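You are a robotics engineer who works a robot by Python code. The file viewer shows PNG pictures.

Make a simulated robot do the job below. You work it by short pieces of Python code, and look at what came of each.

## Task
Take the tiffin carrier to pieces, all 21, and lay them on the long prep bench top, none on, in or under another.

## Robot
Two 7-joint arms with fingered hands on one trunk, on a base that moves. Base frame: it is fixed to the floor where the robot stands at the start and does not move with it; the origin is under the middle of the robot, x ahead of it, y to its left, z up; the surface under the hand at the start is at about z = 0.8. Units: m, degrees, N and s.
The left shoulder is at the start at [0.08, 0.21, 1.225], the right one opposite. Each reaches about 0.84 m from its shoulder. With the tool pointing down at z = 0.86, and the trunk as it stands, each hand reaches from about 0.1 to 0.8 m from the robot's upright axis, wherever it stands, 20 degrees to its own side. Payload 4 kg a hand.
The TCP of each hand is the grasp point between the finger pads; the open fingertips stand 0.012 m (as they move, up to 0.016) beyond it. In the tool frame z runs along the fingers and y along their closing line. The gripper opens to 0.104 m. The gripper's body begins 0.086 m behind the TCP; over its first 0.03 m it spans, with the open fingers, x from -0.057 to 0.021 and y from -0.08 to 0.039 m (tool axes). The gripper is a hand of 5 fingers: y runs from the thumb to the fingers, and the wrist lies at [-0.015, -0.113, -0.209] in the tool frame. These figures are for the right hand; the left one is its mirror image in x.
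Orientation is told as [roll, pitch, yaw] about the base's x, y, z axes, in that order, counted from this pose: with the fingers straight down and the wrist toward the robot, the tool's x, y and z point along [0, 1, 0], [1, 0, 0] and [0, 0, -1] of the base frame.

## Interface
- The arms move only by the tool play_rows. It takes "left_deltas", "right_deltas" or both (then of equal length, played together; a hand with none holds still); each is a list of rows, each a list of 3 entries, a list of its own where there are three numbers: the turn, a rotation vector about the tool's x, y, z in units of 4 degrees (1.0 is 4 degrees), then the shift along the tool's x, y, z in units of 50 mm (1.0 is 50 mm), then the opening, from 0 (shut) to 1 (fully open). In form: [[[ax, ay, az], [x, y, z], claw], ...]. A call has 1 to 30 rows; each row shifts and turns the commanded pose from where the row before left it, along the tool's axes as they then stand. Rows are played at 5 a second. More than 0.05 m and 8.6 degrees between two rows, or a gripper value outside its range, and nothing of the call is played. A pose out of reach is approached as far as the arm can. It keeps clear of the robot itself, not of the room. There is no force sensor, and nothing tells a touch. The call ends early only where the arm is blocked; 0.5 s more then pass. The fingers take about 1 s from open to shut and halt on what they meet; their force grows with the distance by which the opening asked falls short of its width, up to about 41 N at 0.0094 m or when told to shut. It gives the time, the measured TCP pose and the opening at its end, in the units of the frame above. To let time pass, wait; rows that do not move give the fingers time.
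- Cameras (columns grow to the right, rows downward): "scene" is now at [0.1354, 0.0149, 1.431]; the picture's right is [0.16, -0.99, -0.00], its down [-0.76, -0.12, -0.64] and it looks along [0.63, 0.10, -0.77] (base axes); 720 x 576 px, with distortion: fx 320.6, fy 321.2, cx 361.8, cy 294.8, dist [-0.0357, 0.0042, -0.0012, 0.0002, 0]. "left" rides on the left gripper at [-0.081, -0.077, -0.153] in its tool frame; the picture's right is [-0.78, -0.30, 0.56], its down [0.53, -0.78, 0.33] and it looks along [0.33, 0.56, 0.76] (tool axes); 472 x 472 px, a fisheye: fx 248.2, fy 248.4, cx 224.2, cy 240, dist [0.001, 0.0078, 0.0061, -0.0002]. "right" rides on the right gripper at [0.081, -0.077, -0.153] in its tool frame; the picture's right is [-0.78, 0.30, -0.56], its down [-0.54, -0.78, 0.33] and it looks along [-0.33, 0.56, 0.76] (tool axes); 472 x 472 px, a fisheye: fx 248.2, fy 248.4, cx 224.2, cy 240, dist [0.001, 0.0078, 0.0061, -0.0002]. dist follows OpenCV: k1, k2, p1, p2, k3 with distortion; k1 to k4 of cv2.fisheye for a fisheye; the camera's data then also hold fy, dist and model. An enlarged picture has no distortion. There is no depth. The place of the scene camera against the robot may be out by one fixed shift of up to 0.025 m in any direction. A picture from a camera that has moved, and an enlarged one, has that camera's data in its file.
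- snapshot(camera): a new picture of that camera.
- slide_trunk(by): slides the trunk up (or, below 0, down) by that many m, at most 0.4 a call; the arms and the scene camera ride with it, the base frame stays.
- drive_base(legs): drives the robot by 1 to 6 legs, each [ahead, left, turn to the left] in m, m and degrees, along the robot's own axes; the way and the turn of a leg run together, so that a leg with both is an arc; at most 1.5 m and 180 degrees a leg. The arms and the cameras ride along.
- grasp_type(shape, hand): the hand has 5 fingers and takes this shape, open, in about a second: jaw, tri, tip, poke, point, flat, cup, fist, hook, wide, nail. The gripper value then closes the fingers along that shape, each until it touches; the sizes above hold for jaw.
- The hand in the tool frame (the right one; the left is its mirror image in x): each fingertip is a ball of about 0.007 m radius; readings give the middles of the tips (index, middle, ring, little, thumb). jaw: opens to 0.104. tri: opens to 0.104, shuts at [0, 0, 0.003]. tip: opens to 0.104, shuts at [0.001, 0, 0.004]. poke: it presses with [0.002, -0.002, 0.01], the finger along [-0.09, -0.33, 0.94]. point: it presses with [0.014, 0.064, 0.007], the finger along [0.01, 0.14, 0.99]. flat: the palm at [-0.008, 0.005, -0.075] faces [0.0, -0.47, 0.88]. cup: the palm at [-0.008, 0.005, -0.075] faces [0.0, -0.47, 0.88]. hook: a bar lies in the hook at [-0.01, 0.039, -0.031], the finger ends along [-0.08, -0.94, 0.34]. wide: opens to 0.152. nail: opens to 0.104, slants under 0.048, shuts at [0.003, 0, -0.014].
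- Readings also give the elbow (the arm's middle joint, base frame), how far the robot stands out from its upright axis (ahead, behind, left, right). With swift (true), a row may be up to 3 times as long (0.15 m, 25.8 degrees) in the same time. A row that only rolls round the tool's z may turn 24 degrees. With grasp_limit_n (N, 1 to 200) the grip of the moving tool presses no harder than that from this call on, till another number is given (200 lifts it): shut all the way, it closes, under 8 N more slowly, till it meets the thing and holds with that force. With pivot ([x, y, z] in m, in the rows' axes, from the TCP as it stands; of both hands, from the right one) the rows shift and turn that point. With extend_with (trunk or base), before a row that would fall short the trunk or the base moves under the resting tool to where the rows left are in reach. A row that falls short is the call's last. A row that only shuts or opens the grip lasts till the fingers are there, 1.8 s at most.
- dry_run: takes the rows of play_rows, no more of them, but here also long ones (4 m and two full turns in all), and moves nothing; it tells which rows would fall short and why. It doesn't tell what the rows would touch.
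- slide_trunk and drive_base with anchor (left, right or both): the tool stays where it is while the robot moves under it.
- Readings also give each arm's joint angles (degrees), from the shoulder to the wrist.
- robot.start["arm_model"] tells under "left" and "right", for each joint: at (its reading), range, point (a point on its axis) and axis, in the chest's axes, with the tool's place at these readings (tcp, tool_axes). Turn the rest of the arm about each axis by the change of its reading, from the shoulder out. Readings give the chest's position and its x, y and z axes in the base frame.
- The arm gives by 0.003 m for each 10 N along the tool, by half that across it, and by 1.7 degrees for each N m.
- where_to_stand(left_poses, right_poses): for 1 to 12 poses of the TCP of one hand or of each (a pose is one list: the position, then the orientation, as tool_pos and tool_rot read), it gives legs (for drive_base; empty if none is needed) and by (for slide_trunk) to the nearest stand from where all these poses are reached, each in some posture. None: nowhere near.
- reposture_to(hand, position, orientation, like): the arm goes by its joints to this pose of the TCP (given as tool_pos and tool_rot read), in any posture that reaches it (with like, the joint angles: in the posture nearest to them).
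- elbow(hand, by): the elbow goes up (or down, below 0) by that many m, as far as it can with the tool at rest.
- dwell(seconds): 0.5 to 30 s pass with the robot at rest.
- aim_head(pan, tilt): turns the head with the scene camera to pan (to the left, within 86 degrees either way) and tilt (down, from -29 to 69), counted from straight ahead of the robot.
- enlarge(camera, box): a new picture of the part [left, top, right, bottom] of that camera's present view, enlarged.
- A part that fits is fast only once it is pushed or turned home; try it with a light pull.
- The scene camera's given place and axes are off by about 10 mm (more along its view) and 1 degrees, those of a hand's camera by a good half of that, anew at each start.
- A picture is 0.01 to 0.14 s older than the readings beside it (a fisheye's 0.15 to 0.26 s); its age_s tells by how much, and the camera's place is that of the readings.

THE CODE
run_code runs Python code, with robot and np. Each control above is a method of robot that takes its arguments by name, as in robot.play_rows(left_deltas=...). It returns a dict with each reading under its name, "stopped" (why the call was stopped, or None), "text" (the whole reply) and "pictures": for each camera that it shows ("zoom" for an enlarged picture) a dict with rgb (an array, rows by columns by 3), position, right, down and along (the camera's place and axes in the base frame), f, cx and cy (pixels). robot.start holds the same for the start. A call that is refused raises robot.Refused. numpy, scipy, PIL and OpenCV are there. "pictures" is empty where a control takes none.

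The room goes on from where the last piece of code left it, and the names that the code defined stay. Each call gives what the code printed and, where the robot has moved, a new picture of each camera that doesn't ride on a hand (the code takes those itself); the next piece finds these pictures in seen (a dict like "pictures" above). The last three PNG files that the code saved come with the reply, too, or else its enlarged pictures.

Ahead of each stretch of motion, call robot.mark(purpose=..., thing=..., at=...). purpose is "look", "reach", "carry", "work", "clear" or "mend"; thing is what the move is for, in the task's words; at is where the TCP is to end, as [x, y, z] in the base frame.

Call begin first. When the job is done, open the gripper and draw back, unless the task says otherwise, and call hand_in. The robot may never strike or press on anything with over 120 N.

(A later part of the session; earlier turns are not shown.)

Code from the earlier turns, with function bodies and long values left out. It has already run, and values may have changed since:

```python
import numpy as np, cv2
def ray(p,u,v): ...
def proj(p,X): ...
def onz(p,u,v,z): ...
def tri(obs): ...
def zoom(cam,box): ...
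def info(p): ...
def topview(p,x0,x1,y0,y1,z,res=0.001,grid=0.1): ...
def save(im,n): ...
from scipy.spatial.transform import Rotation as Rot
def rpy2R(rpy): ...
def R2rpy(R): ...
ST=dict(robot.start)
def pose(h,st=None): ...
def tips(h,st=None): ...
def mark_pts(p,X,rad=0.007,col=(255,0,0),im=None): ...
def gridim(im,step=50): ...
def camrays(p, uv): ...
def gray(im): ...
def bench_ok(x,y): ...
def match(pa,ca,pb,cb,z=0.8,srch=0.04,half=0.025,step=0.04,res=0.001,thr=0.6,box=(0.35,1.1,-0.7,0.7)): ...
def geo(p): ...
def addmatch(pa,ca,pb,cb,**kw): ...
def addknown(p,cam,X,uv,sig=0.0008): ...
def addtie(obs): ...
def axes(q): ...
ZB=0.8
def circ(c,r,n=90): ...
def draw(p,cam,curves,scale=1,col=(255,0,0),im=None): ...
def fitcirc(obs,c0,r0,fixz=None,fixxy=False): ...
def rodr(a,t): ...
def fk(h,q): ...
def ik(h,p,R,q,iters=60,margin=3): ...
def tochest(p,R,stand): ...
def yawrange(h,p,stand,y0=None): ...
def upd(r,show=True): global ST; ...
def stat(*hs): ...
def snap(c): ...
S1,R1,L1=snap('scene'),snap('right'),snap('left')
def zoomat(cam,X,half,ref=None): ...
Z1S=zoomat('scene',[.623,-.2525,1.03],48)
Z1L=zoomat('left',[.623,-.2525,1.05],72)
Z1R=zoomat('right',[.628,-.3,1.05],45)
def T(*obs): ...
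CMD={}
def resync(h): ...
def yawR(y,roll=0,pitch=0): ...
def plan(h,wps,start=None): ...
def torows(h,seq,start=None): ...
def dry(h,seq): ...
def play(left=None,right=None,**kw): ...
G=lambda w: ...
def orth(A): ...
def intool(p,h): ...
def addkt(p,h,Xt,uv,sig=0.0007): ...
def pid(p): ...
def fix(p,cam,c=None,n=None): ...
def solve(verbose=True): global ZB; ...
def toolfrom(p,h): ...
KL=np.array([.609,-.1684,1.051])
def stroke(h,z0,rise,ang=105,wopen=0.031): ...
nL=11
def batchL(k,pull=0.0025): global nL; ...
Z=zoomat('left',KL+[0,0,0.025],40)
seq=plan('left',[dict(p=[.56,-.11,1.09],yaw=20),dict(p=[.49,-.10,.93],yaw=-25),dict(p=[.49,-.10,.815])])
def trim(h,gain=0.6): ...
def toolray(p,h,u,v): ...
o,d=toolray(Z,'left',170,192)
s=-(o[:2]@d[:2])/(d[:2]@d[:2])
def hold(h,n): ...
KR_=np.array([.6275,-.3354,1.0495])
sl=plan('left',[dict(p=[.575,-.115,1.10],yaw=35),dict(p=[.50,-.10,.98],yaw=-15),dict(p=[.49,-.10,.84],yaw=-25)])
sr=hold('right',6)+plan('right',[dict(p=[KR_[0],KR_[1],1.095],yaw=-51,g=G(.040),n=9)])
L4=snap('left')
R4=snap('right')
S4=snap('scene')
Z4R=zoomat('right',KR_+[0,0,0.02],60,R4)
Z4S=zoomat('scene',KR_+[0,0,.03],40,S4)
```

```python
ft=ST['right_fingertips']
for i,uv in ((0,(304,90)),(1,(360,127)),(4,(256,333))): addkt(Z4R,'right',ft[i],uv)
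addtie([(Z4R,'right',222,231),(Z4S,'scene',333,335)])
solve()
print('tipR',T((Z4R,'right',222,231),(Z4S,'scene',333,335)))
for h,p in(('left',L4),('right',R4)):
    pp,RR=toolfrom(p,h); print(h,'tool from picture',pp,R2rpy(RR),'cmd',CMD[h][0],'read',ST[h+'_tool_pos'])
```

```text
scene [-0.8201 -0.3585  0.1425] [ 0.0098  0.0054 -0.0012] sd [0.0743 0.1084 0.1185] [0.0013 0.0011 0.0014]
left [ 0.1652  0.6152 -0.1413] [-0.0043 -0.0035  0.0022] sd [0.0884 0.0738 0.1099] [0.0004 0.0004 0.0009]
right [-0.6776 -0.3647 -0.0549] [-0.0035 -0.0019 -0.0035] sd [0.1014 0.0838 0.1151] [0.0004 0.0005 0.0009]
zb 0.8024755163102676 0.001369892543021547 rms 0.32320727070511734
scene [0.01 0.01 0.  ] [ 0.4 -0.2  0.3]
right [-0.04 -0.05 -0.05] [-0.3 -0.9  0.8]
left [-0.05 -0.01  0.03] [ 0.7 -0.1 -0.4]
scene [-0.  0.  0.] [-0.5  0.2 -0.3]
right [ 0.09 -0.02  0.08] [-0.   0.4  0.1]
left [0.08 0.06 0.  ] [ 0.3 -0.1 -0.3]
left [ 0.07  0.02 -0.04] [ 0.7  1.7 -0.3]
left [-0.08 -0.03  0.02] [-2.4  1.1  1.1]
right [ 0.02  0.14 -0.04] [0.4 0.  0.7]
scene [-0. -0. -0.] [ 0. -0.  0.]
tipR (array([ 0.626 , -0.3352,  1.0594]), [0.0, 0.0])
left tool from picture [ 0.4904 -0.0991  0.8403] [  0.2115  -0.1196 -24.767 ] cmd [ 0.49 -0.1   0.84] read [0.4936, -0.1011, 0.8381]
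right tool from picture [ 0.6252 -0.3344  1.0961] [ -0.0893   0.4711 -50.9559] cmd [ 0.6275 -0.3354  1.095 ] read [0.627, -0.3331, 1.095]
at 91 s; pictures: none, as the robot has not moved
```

```python
CMD['right'][0]=np.array([.6258,-.3342,1.0957]); CMD['right'][1]=rpy2R([0,0.4,-51])
CMD['left'][0]=np.array([.4905,-.0995,.840])
KR_=np.array([.626,-.3352,1.052])
robot.mark(purpose='carry',thing='left knob nut',at=[.49,-.10,.818])
sl=plan('left',[dict(p=[.4905,-.0995,.822],v=0.01),dict(p=[.4905,-.0995,.818],n=2),dict(n=1)])
sr=plan('right',[dict(p=[KR_[0],KR_[1],1.07],yaw=-51,g=G(.036),n=2),dict(p=[KR_[0],KR_[1],1.056],n=3)])
play(left=sl,right=sr)
Z4L=zoomat('left',[.49,-.1,.81],40)
robot.mark(purpose='clear',thing='left knob nut',at=[.49,-.10,.88])
sl=plan('left',[dict(g=G(.04)),dict(dp=[0,0,.06],v=0.02)])
sr=plan('right',[dict(g=0)])
play(left=sl,right=sr,grasp_limit_n=15)
print(ST['right_fingertips'])
Z=zoomat('right',KR_+[0,0,0.005],30); Z_=zoomat('left',[.49,-.1,.81],40)
```

```text
left t 92.1 [0.4922, -0.0998, 0.8167] [0.2, -0.2, -25.0] w 0.0182 err mm [ 1.7 -0.3 -1.3] deg [ 0.1 -0.3  0. ]
right t 92.1 [0.6269, -0.336, 1.0565] [0.2, -0.2, -51.0] w 0.0369 err mm [ 0.9 -0.8  0.5] deg [-0.  -0.3  0. ]
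left t 94.4 [0.4915, -0.0989, 0.8765] [0.2, -0.2, -24.9] w 0.04 err mm [ 1.   0.6 -1.5] deg [ 0.1 -0.3  0.1]
right t 94.4 [0.6272, -0.3361, 1.0561] [0.3, -0.2, -51.0] w 0.0189 err mm [ 1.2 -0.9  0.1] deg [ 0.  -0.4  0. ]
[[0.0089, 0.0145, 0.0048], [-0.0092, 0.0152, 0.003], [-0.0238, -0.0071, -0.0648], [-0.0367, -0.0076, -0.07], [0.0005, -0.017, 0.0021]]
at 94 s; pictures: scene, 117_zoom.png, 120_zoom.png, 122_zoom.png
```

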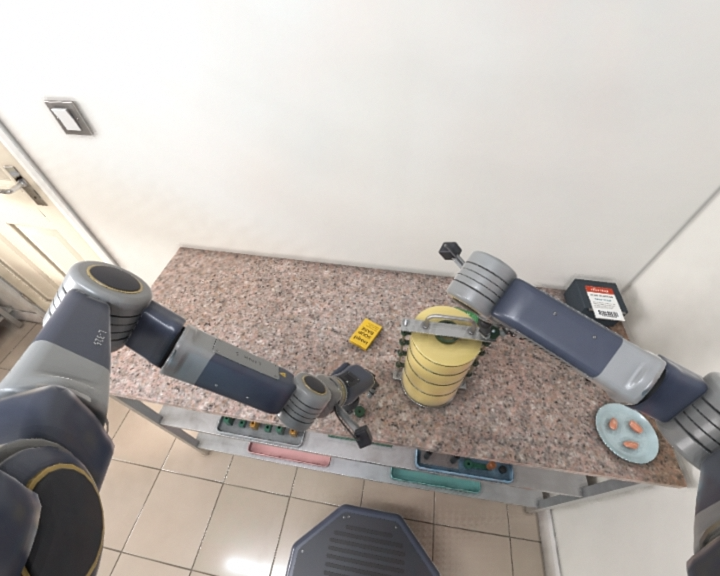

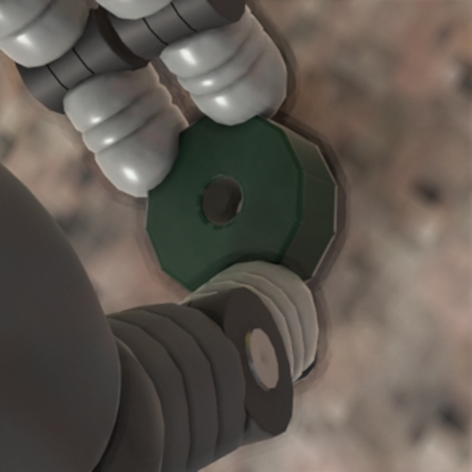

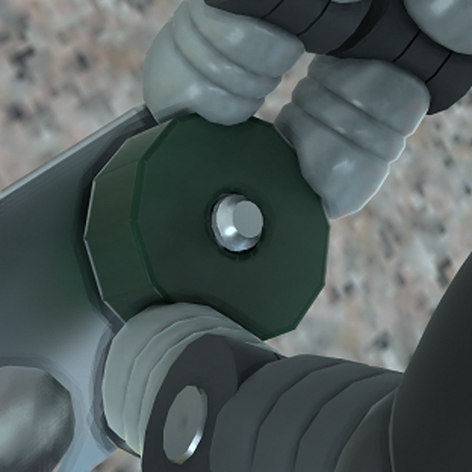

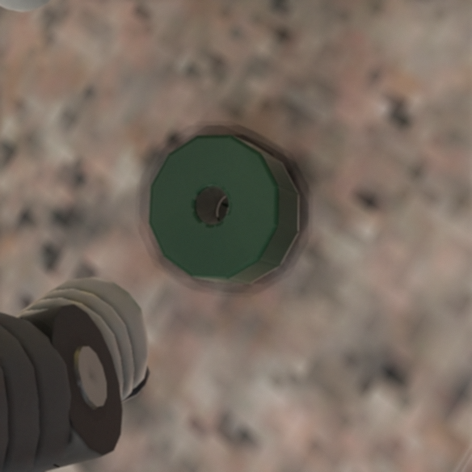

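```python
print(ST['right_elbow'])
robot.mark(purpose='work',thing='right knob nut',at=[.626,-.335,1.058])
seq=plan('right',[dict(dyaw=105,w=18,dp=[0,0,0.0003])]); dry('right',seq)
nR=1
def batchR(k,pull=0.0003,first=None):
    global nR
    w=list(first or [])
    for i in range(k):
        z=1.056+0.00024*nR; w+=stroke('right',z,0.0003 if i<k-1 else pull); nR+=1
        if i%2==1 or i==k-1:
            seq=plan('right',w)
            if len(seq)>30:
                ok=play(right=seq[:-13]) and play(right=seq[-13:])
            else: ok=play(right=seq)
            w=[]
            if not ok: break
    print(nR,ST['right_fingertips'],ST['right_elbow'])
    Z=zoomat('right',KR_+[0,0,0.008],22); Z_=zoom('scene',[477,322,507,346])
    return Z,Z_
play(right=seq)
Z,Z_=batchR(4)
```

```text
[0.436, -0.5343, 1.2245]
every row is in reach
right fingertips at the last pose, as now bent (base frame): [[0.628, -0.318, 1.053], [0.642, -0.329, 1.054], [0.641, -0.355, 1.122], [0.651, -0.362, 1.128], [0.616, -0.349, 1.055]]
right t 96.1 [0.6292, -0.3365, 1.0562] [-0.2, -0.4, 54.2] w 0.0179 err mm [ 3.2 -1.3 -0.1] deg [ 0.2 -0.4  0.2]
right t 106.0 [0.6265, -0.3353, 1.0583] [-0.5, 0.1, 54.3] w 0.0179 err mm [ 0.5 -0.1  1.5] deg [-0.4 -0.3  0.3]
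right t 115.7 [0.6285, -0.3369, 1.0601] [-0.6, 0.1, 54.0] w 0.0175 err mm [ 2.5 -1.7  2.8] deg [-0.4 -0.4  0. ]
5 [[0.0076, 0.0161, 0.0033], [-0.0094, 0.0151, 0.0035], [-0.0249, -0.0046, -0.0663], [-0.0376, -0.0052, -0.0692], [-0.0001, -0.0174, 0.003]] [0.3755, -0.6515, 1.3464]
at 116 s; pictures: scene, 129_zoom.png, 130_zoom.png
```

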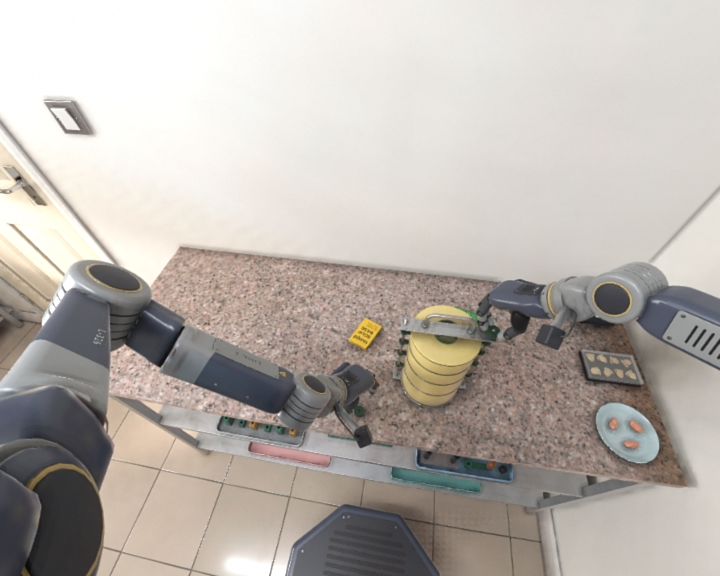

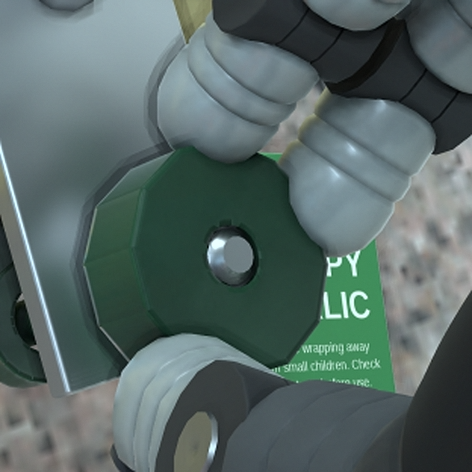

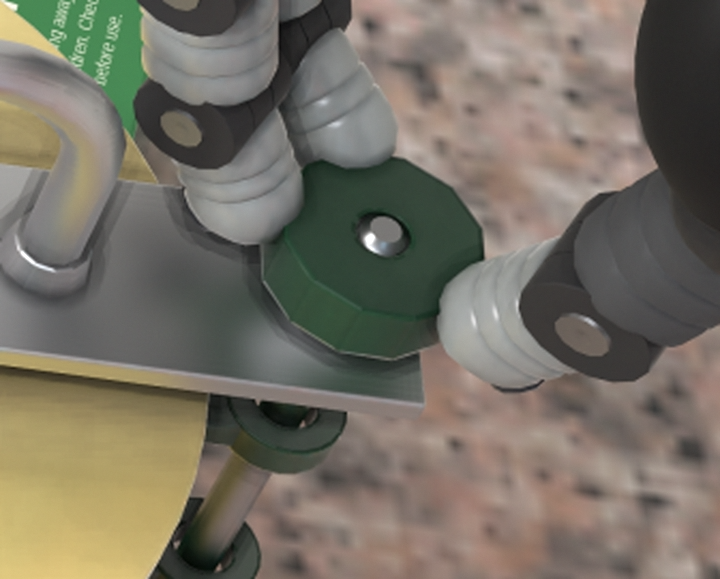

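```python
print(R2rpy(CMD['right'][1]))
pp,RR=toolfrom(Z,'right'); print(pp,CMD['right'][0])
CMD['right'][0]=CMD['right'][0]+np.array([0.001,-0.0006,0.0012])
def stroke(h,z0,rise,ang=105,wopen=0.031):
    p=KR_
    return [dict(g=G(wopen)),dict(p=[p[0]+0.0005,p[1],z0],dyaw=-ang,w=22),dict(g=0),dict(dyaw=ang,w=18,dp=[0,0,rise])]
robot.mark(purpose='work',thing='right knob nut',at=[.626,-.335,1.062])
Z,Z_=batchR(8,pull=0.0025)
```

```text
[ 0.  0. 54.]
[ 0.6264 -0.3383  1.0606] [ 0.626  -0.3352  1.0573]
right t 125.8 [0.6281, -0.3366, 1.0597] [-0.4, -0.1, 54.0] w 0.0192 err mm [ 1.6 -1.4  2. ] deg [-0.2 -0.4 -0. ]
right t 135.5 [0.6253, -0.3358, 1.0608] [-0.2, -0.2, 54.1] w 0.0173 err mm [-1.2 -0.6  2.6] deg [ 0.  -0.3  0.1]
right t 145.7 [0.6252, -0.3351, 1.063] [-0.5, 0.3, 53.9] w 0.0182 err mm [-1.3  0.1  4.3] deg [-0.5 -0.2 -0.1]
right t 156.0 [0.6255, -0.334, 1.0681] [-0.3, -0.2, 54.2] w 0.0152 err mm [-1.   1.2  6.7] deg [-0.  -0.4  0.2]
13 [[0.008, 0.0109, 0.0037], [-0.0086, 0.0138, 0.003], [-0.0243, -0.0054, -0.0645], [-0.0363, -0.0047, -0.0699], [0.0013, -0.0118, 0.0026]] [0.3837, -0.6481, 1.3835]
at 156 s; pictures: scene, 137_zoom.png, 138_zoom.png
```

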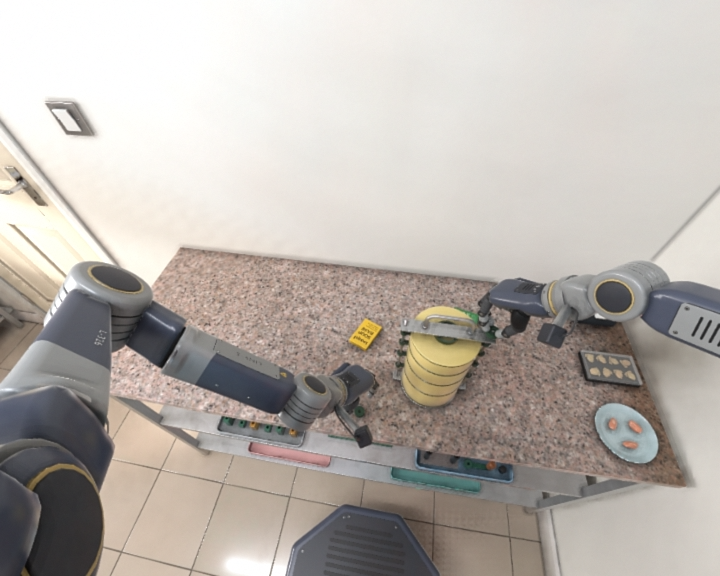

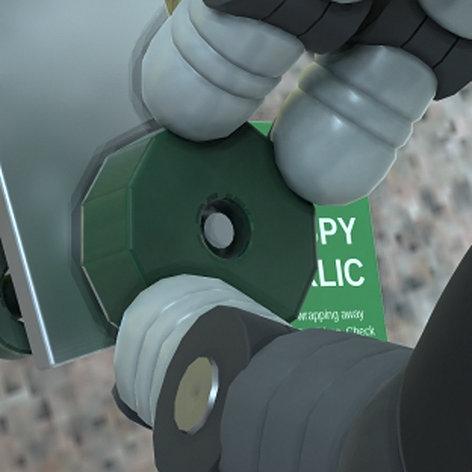

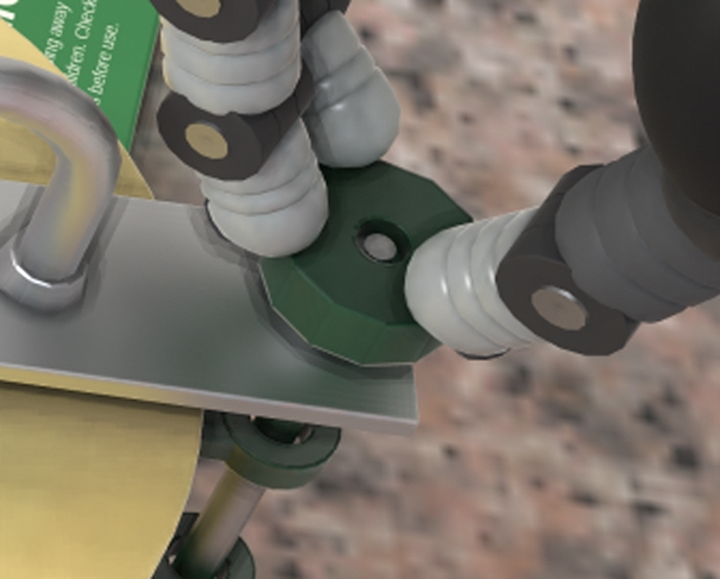

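```python
pp,RR=toolfrom(Z,'right'); print(pp,R2rpy(RR))
CMD['right'][0]=0.5*(pp+pose('right')[0]); CMD['right'][1]=rpy2R([-0.35,-0.05,54.1])
robot.mark(purpose='work',thing='right knob nut',at=[.626,-.335,1.059])
play(right=plan('right',[dict(g=G(.032)),dict(p=[.6255,-.335,1.059],dyaw=-105,w=22)]))
Z=zoomat('right',KR_+[0,0,0.008],26); Z_=zoom('scene',[477,322,507,346])
pp,RR=toolfrom(Z,'right'); print(pp,R2rpy(RR))
```

```text
[ 0.6236 -0.3345  1.0666] [-0.2827 -0.3517 54.1385]
right t 159.2 [0.6259, -0.3357, 1.0556] [-0.4, 0.2, -50.8] w 0.0314 err mm [ 0.4 -0.7 -3.4] deg [0.2 0.2 0.1]
[ 0.6267 -0.3369  1.0565] [ -0.4479   0.0164 -50.828 ]
at 159 s; pictures: scene, 142_zoom.png, 143_zoom.png
```

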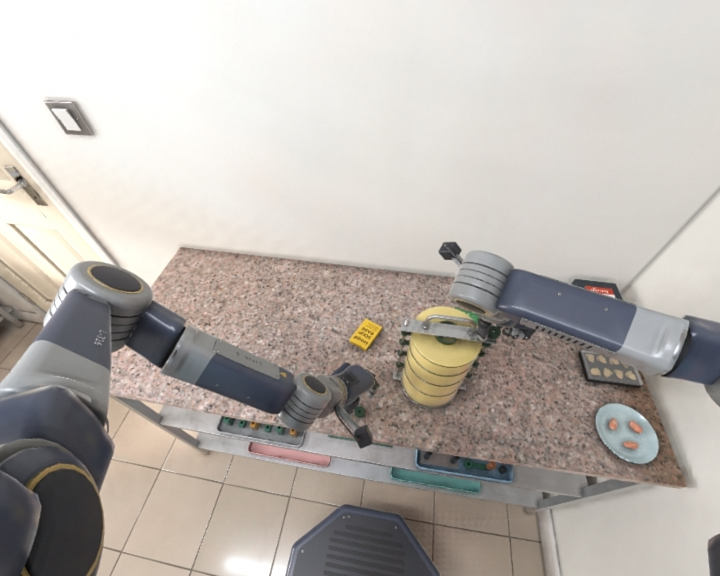

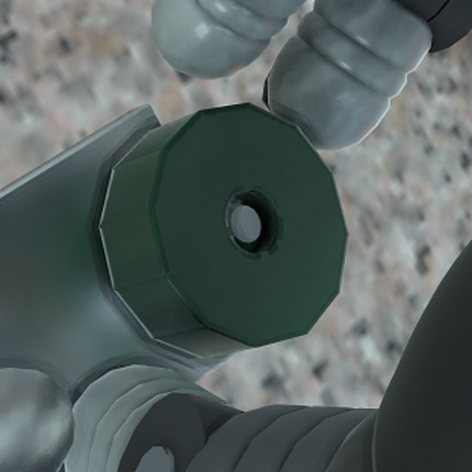

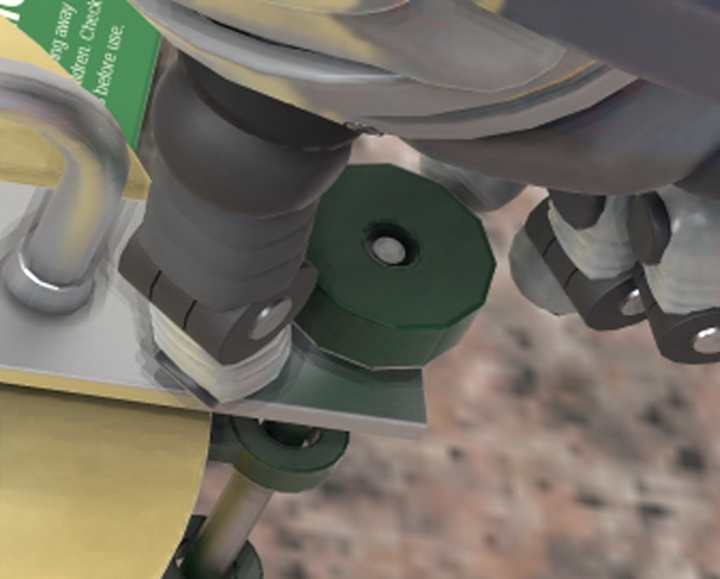

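```python
X,e=T((Z,'right',245,222),(Z_,'scene',388,249)); print(X,e)
pp,RR=toolfrom(Z,'right'); print('rel',X-pp)
CMD['right'][0]=pp.copy()
KR_=np.array([X[0],X[1],1.055])
robot.mark(purpose='work',thing='right knob nut',at=[round(X[0],3),round(X[1],3),1.061])
play(right=plan('right',[dict(p=[X[0],X[1],1.058]),dict(g=0),dict(dyaw=105,w=18,dp=[0,0,0.0004]),dict(dp=[0,0,0.003],n=2)]))
nR+=1
Z=zoomat('right',KR_+[0,0,0.008],26); Z_=zoom('scene',[477,322,507,346])
```

```text
[ 0.626  -0.3363  1.0591] [0.0007, 0.0007]
rel [-0.0007  0.0006  0.0026]
right t 162.3 [0.626, -0.3359, 1.0589] [0.0, 0.2, 54.0] w 0.0156 err mm [-0.   0.4 -2.5] deg [ 0.   0.4 -0.1]
at 162 s; pictures: scene, 147_zoom.png, 148_zoom.png
```

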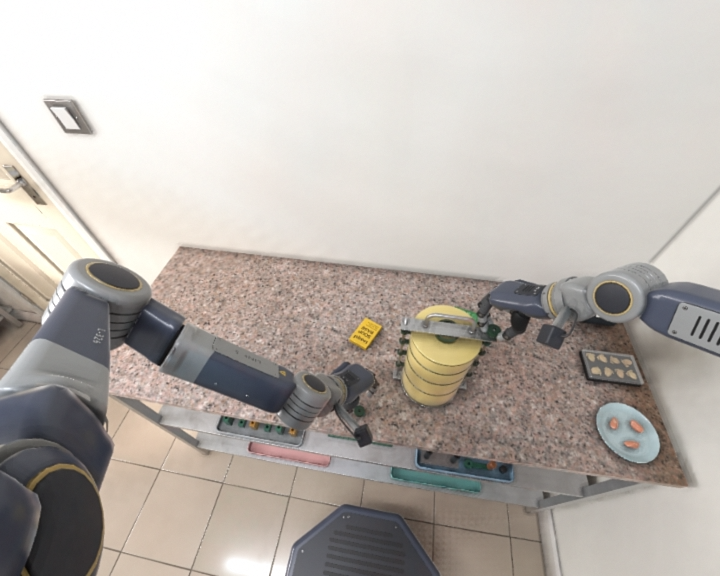

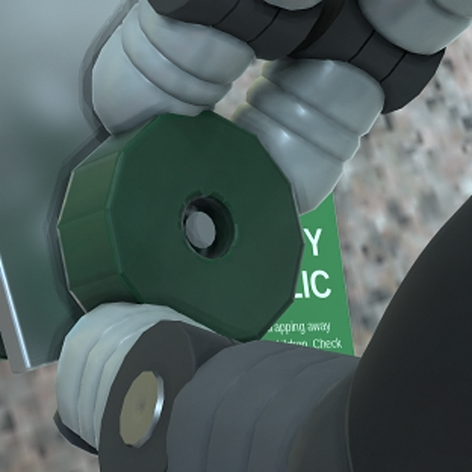

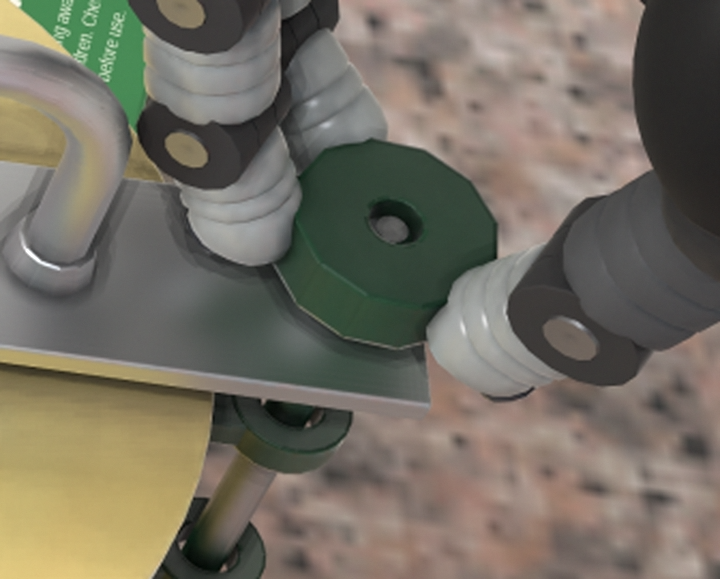

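```python
def onestroke(z):
    global nR
    play(right=plan('right',[dict(dp=[0,0,-0.003]),dict(g=G(.032)),dict(p=[KR_[0],KR_[1],z],dyaw=-105,w=22),dict(g=0),dict(dyaw=105,w=18,dp=[0,0,0.0004]),dict(dp=[0,0,0.003],n=2)]))
    nR+=1; print(nR)
    Z=zoomat('right',KR_+[0,0,0.008],26); Z_=zoom('scene',[477,322,507,346]); print(toolfrom(Z,'right')[0]); return Z,Z_
robot.mark(purpose='work',thing='right knob nut',at=[.626,-.336,1.063])
Z,Z_=onestroke(1.0595)
```

```text
right t 168.0 [0.6268, -0.3364, 1.0624] [-0.2, -0.3, 54.1] w 0.0186 err mm [ 0.8 -0.1 -0.5] deg [ 0.3 -0.   0. ]
15
[ 0.6255 -0.3353  1.0623]
at 168 s; pictures: scene, 152_zoom.png, 153_zoom.png
```

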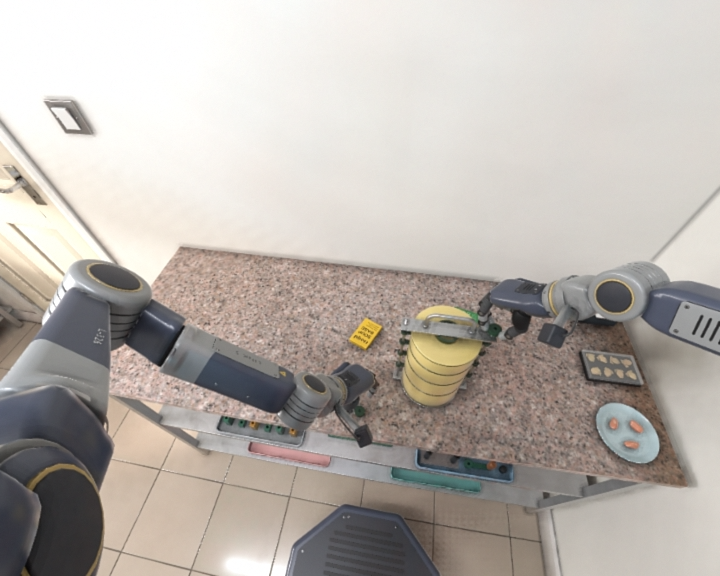

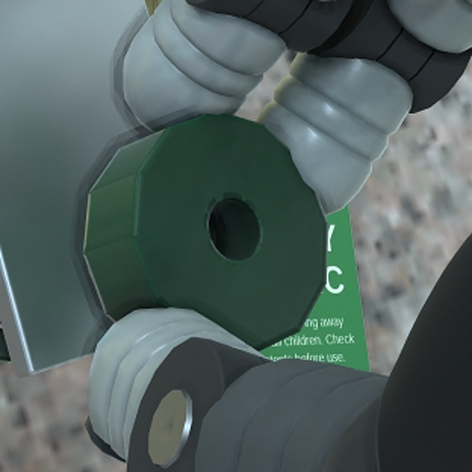

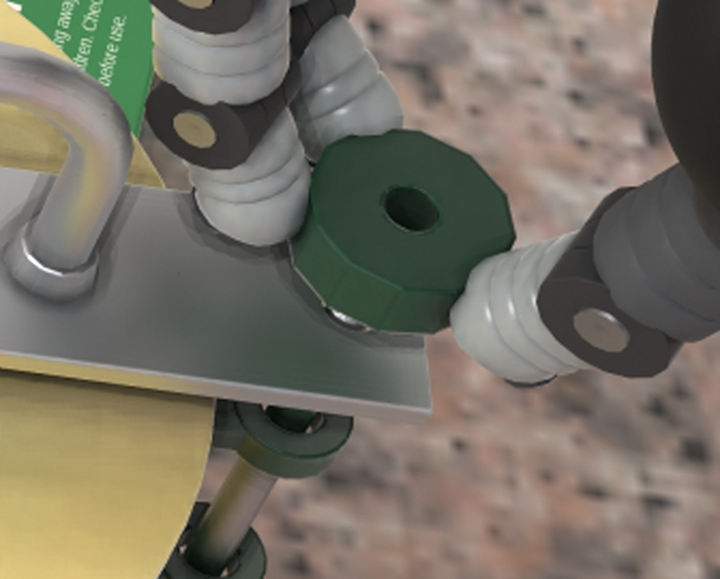

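```python
robot.mark(purpose='carry',thing='right knob nut',at=[.505,-.43,.815])
play(right=plan('right',[dict(dp=[0,0,0.012],v=0.004),dict(dp=[0,0,0.02],v=0.01)]))
Z=zoomat('right',pose('right')[0],30); a=zoomat('left',[.49,-.1,.81],22); b=zoomat('scene',[.49,-.1,.81],10)
```

```text
right t 169.3 [0.6259, -0.3344, 1.0958] [-0.2, -0.3, 54.1] w 0.0186 err mm [-0.1  1.9  0.9] deg [ 0.3 -0.   0. ]
at 169 s; pictures: scene, 157_zoom.png, 159_zoom.png, 161_zoom.png
```

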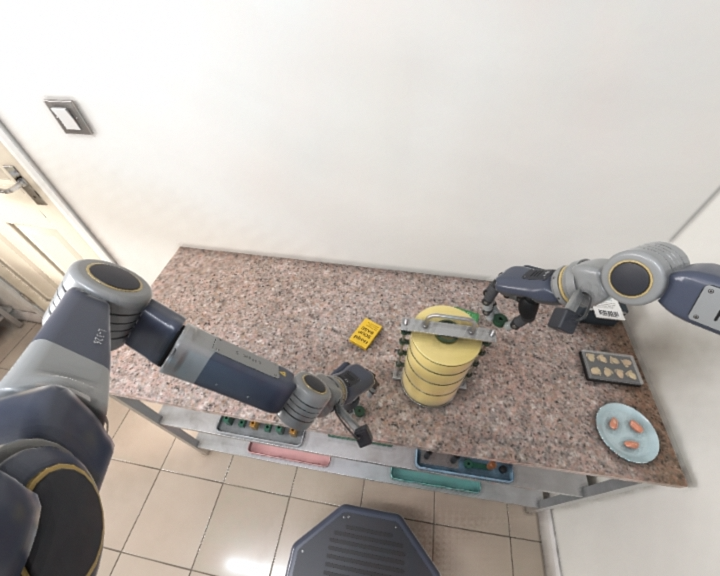

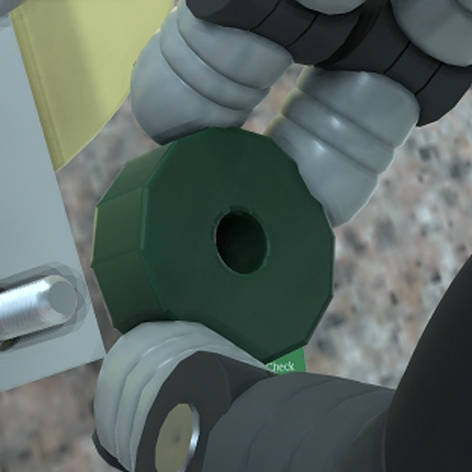

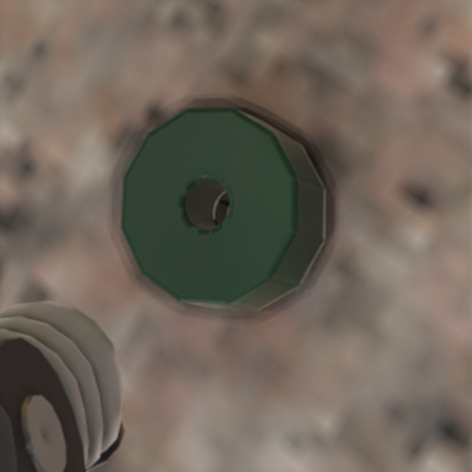

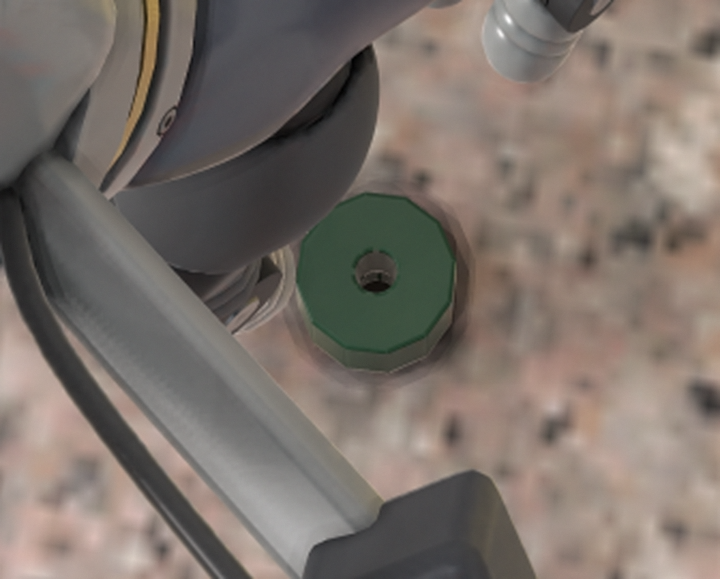

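```python
o,d=toolray(Z,'right',242,241); s=-(o[:2]@d[:2])/(d[:2]@d[:2]); print('nut top in tool',o+s*d)
o,d=ray(fix(a,'left'),207,205); s=((np.array([.4905,-.0995])-o[:2])@d[:2])/(d[:2]@d[:2]); print('left nut top',o+s*d)
HD=5.8; Rb=Rot.from_euler('z',HD,degrees=True).as_matrix()
def W(u,v,z=0): return Rb@np.array([u,v,z])
def UV(X): return Rb.T@np.array([X[0],X[1],X[2] if len(X)>2 else 0])
def benchview(p,cam,z=None,box=(0.35,1.05,-0.95,0.7),res=0.0012,grid=0.1):
    q=fix(p,cam); q=dict(q)
    for k in('position','right','down','along'): q[k]=Rb.T@q[k]
    return topview(q,*box,ZB if z is None else z,res,grid)
S5=snap('scene')
save(benchview(S1,'scene'),'a.png'); save(benchview(S5,'scene'),'b.png')
Z5=zoomat('scene',[.618,-.252,1.05],48)
print(T((Z1S,'scene',370,203),(Z1L,'left',345/2,407/2)),T((Z1S,'scene',370,203),(Z1R,'right',180/2,272/2)))
save(Z5['rgb'],'c.png')
```

```text
nut top in tool [-0.0005 -0.0005 -0.0011]
left nut top [ 0.4913 -0.1014  0.8155]
(array([ 0.6181, -0.2491,  1.0826]), [0.0024, 0.0024]) (array([ 0.6209, -0.2477,  1.077 ]), [0.0009, 0.0009])
at 169 s; pictures: a.png, b.png, c.png
```

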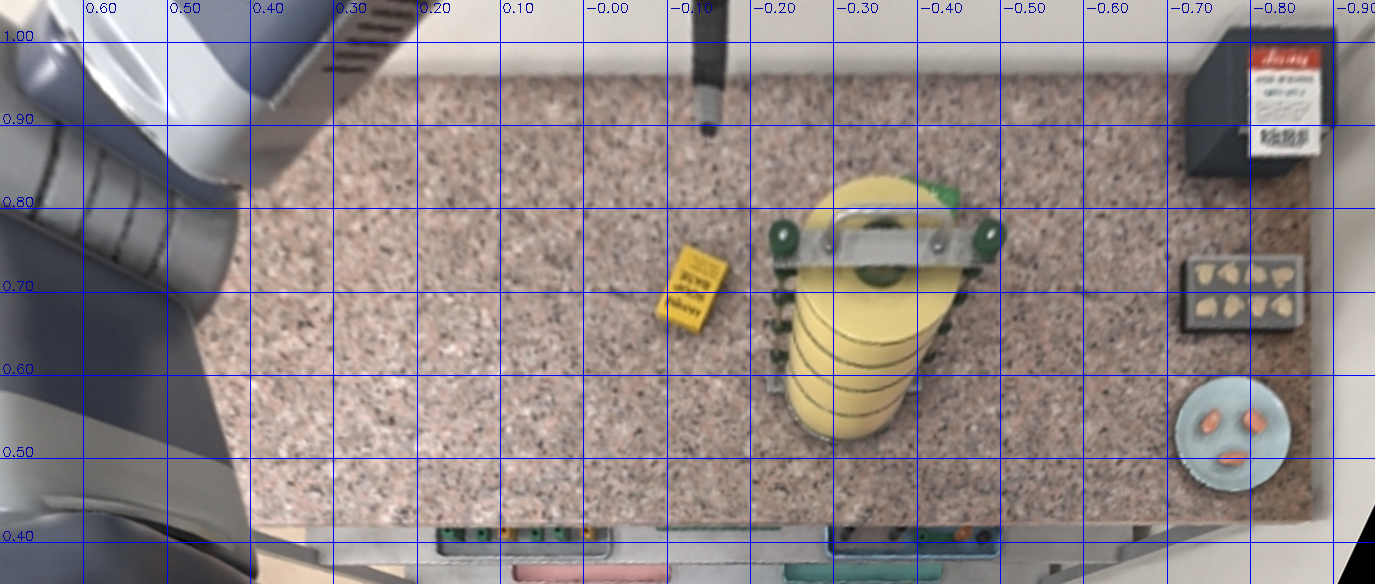

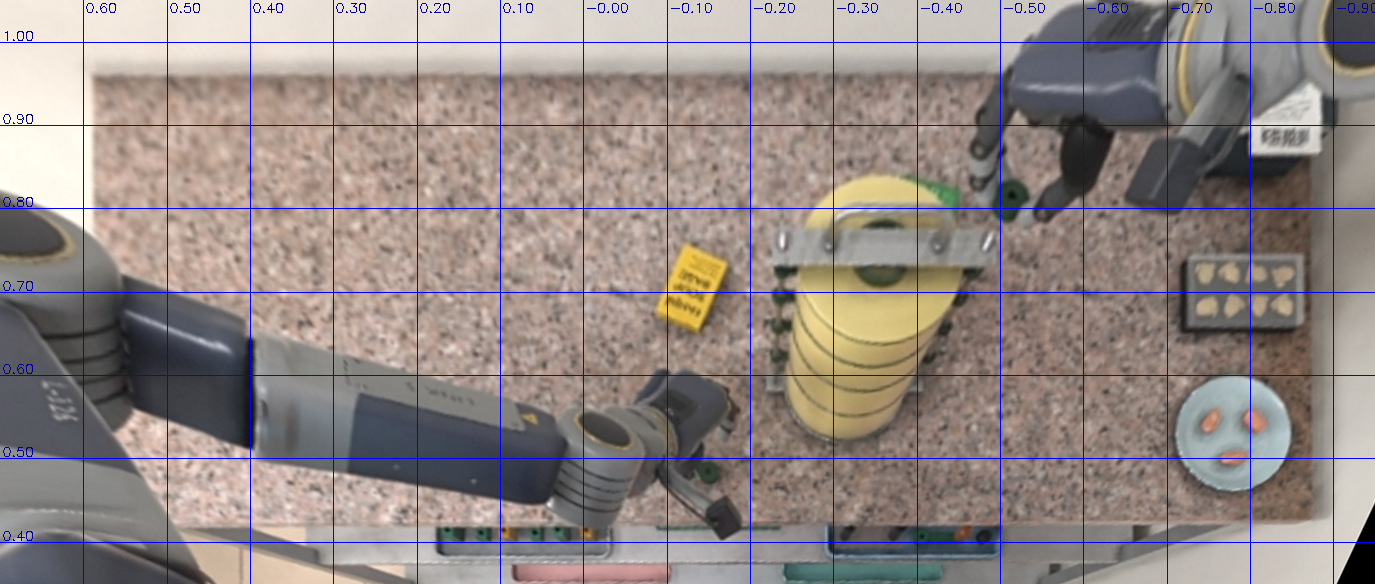

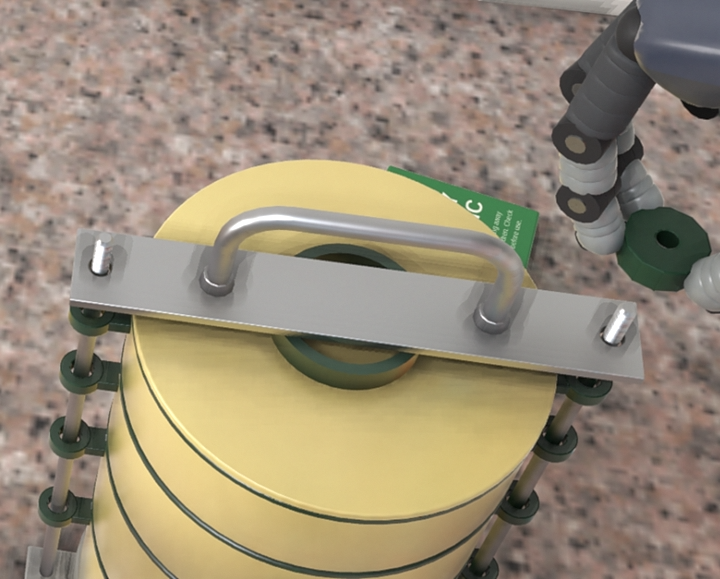

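```python
RL=np.array([.609,-.1684]); RR_=np.array([.6262,-.3358])
def onplane(p,cam,u,v,P0,n):
    o,d=ray(fix(p,cam),u,v); return o+d*((np.array(P0)-o)@n)/(d@n)
for uv in((101,243),(623,311)): print('rod tip',onz(fix(Z5,'scene'),*uv,1.059))
for uv in((214,279),(492,317)): print('foot',onz(fix(Z5,'scene'),*uv,1.043))
e=(RL-RR_)/np.linalg.norm(RL-RR_); nrm=np.array([e[1],-e[0],0]); print(np.degrees(np.arctan2(nrm[1],nrm[0])))
print('handle',onplane(Z5,'scene',368,225,[*RL,0],nrm),onplane(Z1R,'right',90,136,[*RL,0],nrm))
trim('right'); trim('left')
P=W(.47,-.41)
sr=plan('right',[dict(p=[.575,-.40,1.09],yaw=48),dict(p=[P[0]+.005,P[1]-.01,.98],yaw=40),dict(p=[P[0],P[1],.84],yaw=36),dict(p=[P[0],P[1],.82],v=.01),dict(p=[P[0],P[1],.8145],n=2)])
sl=plan('left',[dict(p=[.51,-.09,1.08],yaw=-10),dict(p=[.56,-.16,1.135],yaw=0),dict(p=[.6175,-.252,1.125],yaw=6,g=G(.035))])
print(len(sl),len(sr)); dry('right',sr); dry('left',sl)
```

```text
rod tip [ 0.6072 -0.1681  1.059 ]
rod tip [ 0.6239 -0.3341  1.059 ]
foot [ 0.6138 -0.2068  1.043 ]
foot [ 0.6223 -0.2973  1.043 ]
5.866435105218185
handle [ 0.6173 -0.2487  1.0848] [ 0.6177 -0.2531  1.0839]
12 15
every row is in reach
right fingertips at the last pose, as now bent (base frame): [[0.516, -0.344, 0.81], [0.526, -0.359, 0.811], [0.52, -0.384, 0.88], [0.527, -0.393, 0.885], [0.494, -0.371, 0.812]]
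every row is in reach
left fingertips at the last pose, as now bent (base frame): [[0.645, -0.258, 1.121], [0.644, -0.24, 1.121], [0.608, -0.228, 1.181], [0.606, -0.217, 1.187], [0.59, -0.254, 1.122]]
at 169 s; pictures: scene
```

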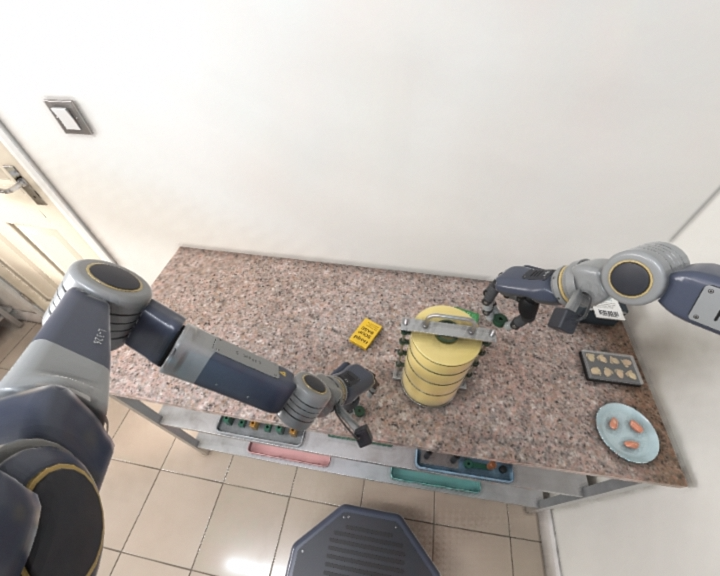

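```python
robot.mark(purpose='carry',thing='right knob nut',at=[round(P[0],3),round(P[1],3),.815])
play(left=hold('left',3)+sl,right=sr)
Z=zoomat('right',pose('right')[0],40); ZL5=zoomat('left',[.6175,-.252,1.09],80); ZS5=zoomat('scene',[.6175,-.252,1.09],48)
print(toolfrom(Z,'right')[0],toolfrom(ZL5,'left')[0])
```

```text
left t 173.7 [0.617, -0.2521, 1.1231] [0.0, 0.0, 6.1] w 0.0353 err mm [-0.5 -0.1 -1.9] deg [ 0.  -0.   0.1]
right t 173.7 [0.5088, -0.3599, 0.8128] [0.1, 0.3, 36.0] w 0.0183 err mm [-0.2  0.5 -1.7] deg [-0.1  0.3 -0. ]
[ 0.5093 -0.361   0.8144] [ 0.6179 -0.2523  1.1244]
at 174 s; pictures: scene, 171_zoom.png, 173_zoom.png, 175_zoom.png
```

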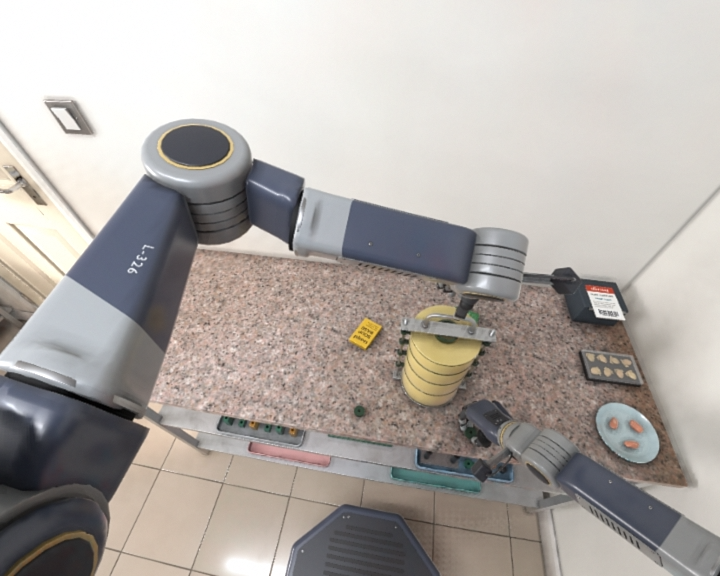

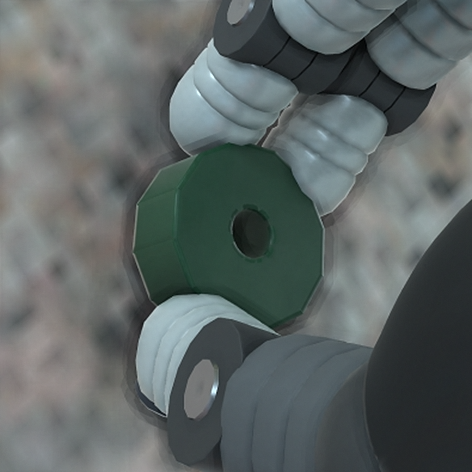

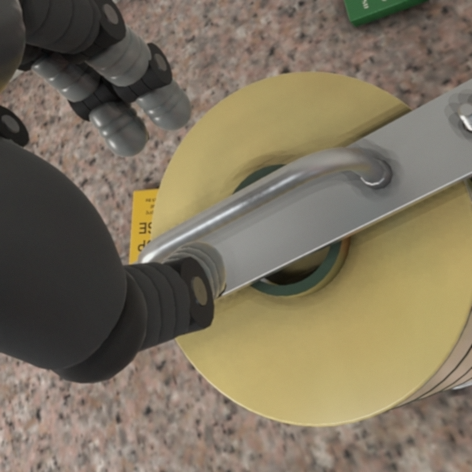

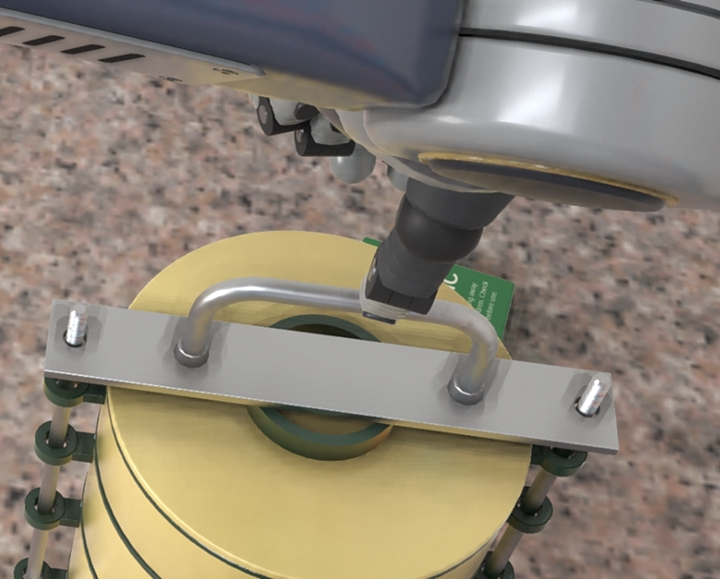

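```python
print(T((ZL5,'left',375,173),(ZS5,'scene',466,388)),T((ZL5,'left',463,117),(ZS5,'scene',599,381)))
print(onplane(ZL5,'left',260,196,[*RL,0],nrm),onplane(ZS5,'scene',330,298,[*RL,0],nrm))
robot.mark(purpose='reach',thing='handle bar',at=[.617,-.252,1.083])
sr=plan('right',[dict(g=G(.04)),dict(dp=[0,0,.04],v=0.02),dict(p=[.50,-.46,.98],yaw=25,g=G(.06))])
sl=hold('left',1)+plan('left',[dict(p=[.617,-.252,1.0825],v=.012)])
play(left=sl,right=sr)
play(left=plan('left',[dict(g=0)]),grasp_limit_n=20)
print(ST['left_fingertips'])
Z=zoomat('left',[.6175,-.252,1.08],60)
```

```text
(array([ 0.6215, -0.2963,  1.0448]), [0.0007, 0.0007]) (array([ 0.6227, -0.333 ,  1.062 ]), [0.001, 0.001])
[ 0.6188 -0.2637  1.0817] [ 0.6169 -0.2454  1.0827]
left t 177.2 [0.6179, -0.2521, 1.0838] [0.0, 0.0, 6.1] w 0.0353 err mm [ 0.9 -0.1  1.3] deg [ 0.  -0.   0.1]
right t 177.2 [0.4991, -0.4603, 0.9808] [-0.2, -0.1, 25.1] w 0.0581 err mm [-0.9 -0.3  0.8] deg [-0.1 -0.2  0.1]
left t 179.3 [0.6162, -0.252, 1.0832] [0.0, 0.0, 6.1] w 0.0016 err mm [-0.8  0.   0.7] deg [ 0.  -0.   0.1]
[[-0.0098, 0.0032, 0.0025], [0.0117, -0.002, 0.0001], [0.0235, -0.0066, -0.06], [0.036, -0.0073, -0.0663], [-0.0008, -0.0024, -0.0002]]
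at 179 s; pictures: scene, 180_zoom.png
```

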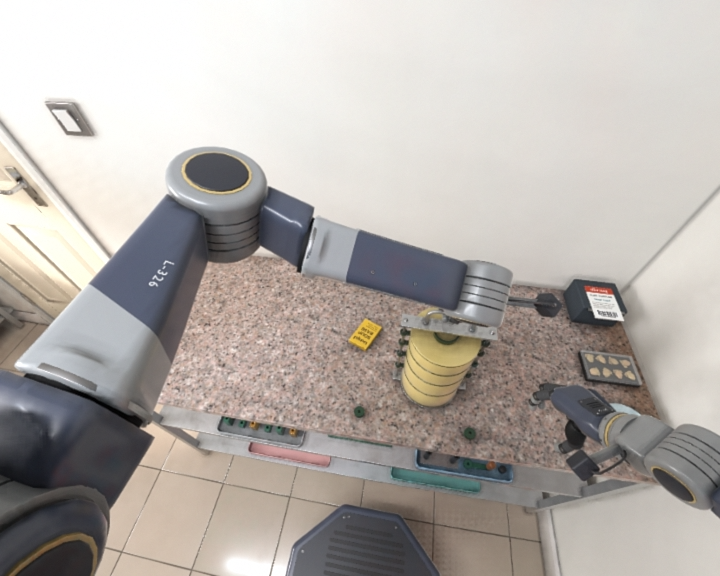

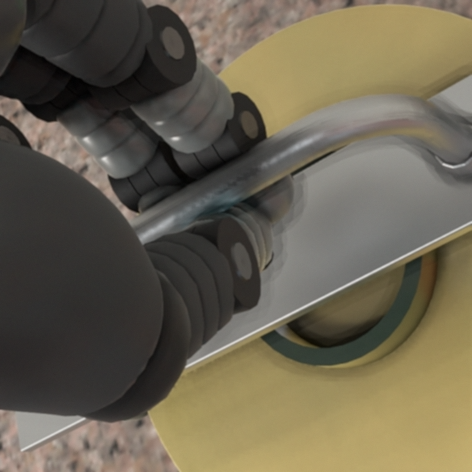

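```python
ZS6=zoomat('scene',[.6175,-.252,1.06],44); ZL6=zoomat('left',[.6175,-.27,1.05],100)
```

```text
at 179 s; pictures: 183_zoom.png, 185_zoom.png
```

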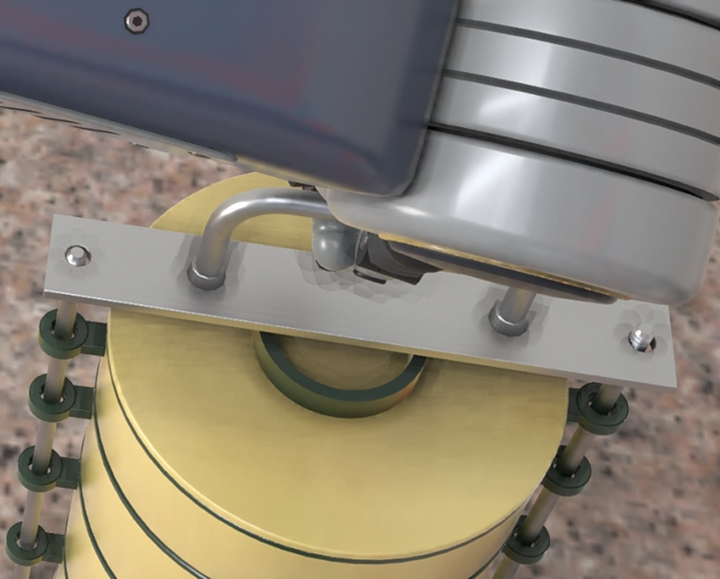

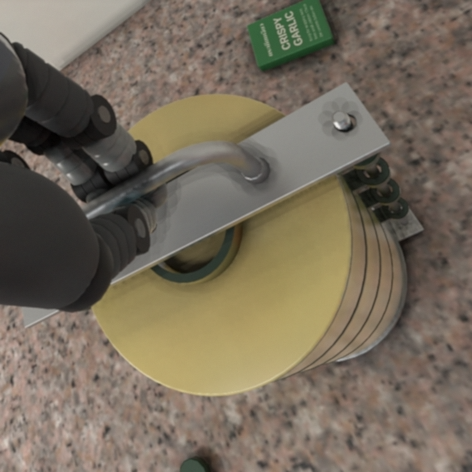

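```python
P=W(.575,-.10)
robot.mark(purpose='carry',thing='handle bar',at=[round(P[0],3),round(P[1],3),.835])
sl=plan('left',[dict(dp=[0,0,.012],v=.005),dict(dp=[0,0,.018],v=.01),dict(p=[.60,-.15,1.12],v=.03),dict(p=[P[0],P[1]+.005,1.09],v=.03),dict(p=[P[0],P[1],.88],v=.035)])
play(left=sl)
ZL6=zoomat('left',[P[0],P[1],.85],130); ZS6=zoomat('scene',[P[0],P[1],.85],50)
print(ST['left_fingertips'])
```

```text
left t 183.9 [0.5817, -0.0407, 0.8793] [0.0, 0.0, 6.1] w 0.0002 err mm [-0.5  0.7 -0.7] deg [ 0.  -0.   0.1]
[[-0.0021, 0.0055, 0.0051], [0.0081, -0.0037, -0.0003], [0.0246, -0.004, -0.066], [0.0366, -0.0061, -0.0713], [-0.0015, -0.0017, 0.0014]]
at 184 s; pictures: scene, 188_zoom.png, 190_zoom.png
```

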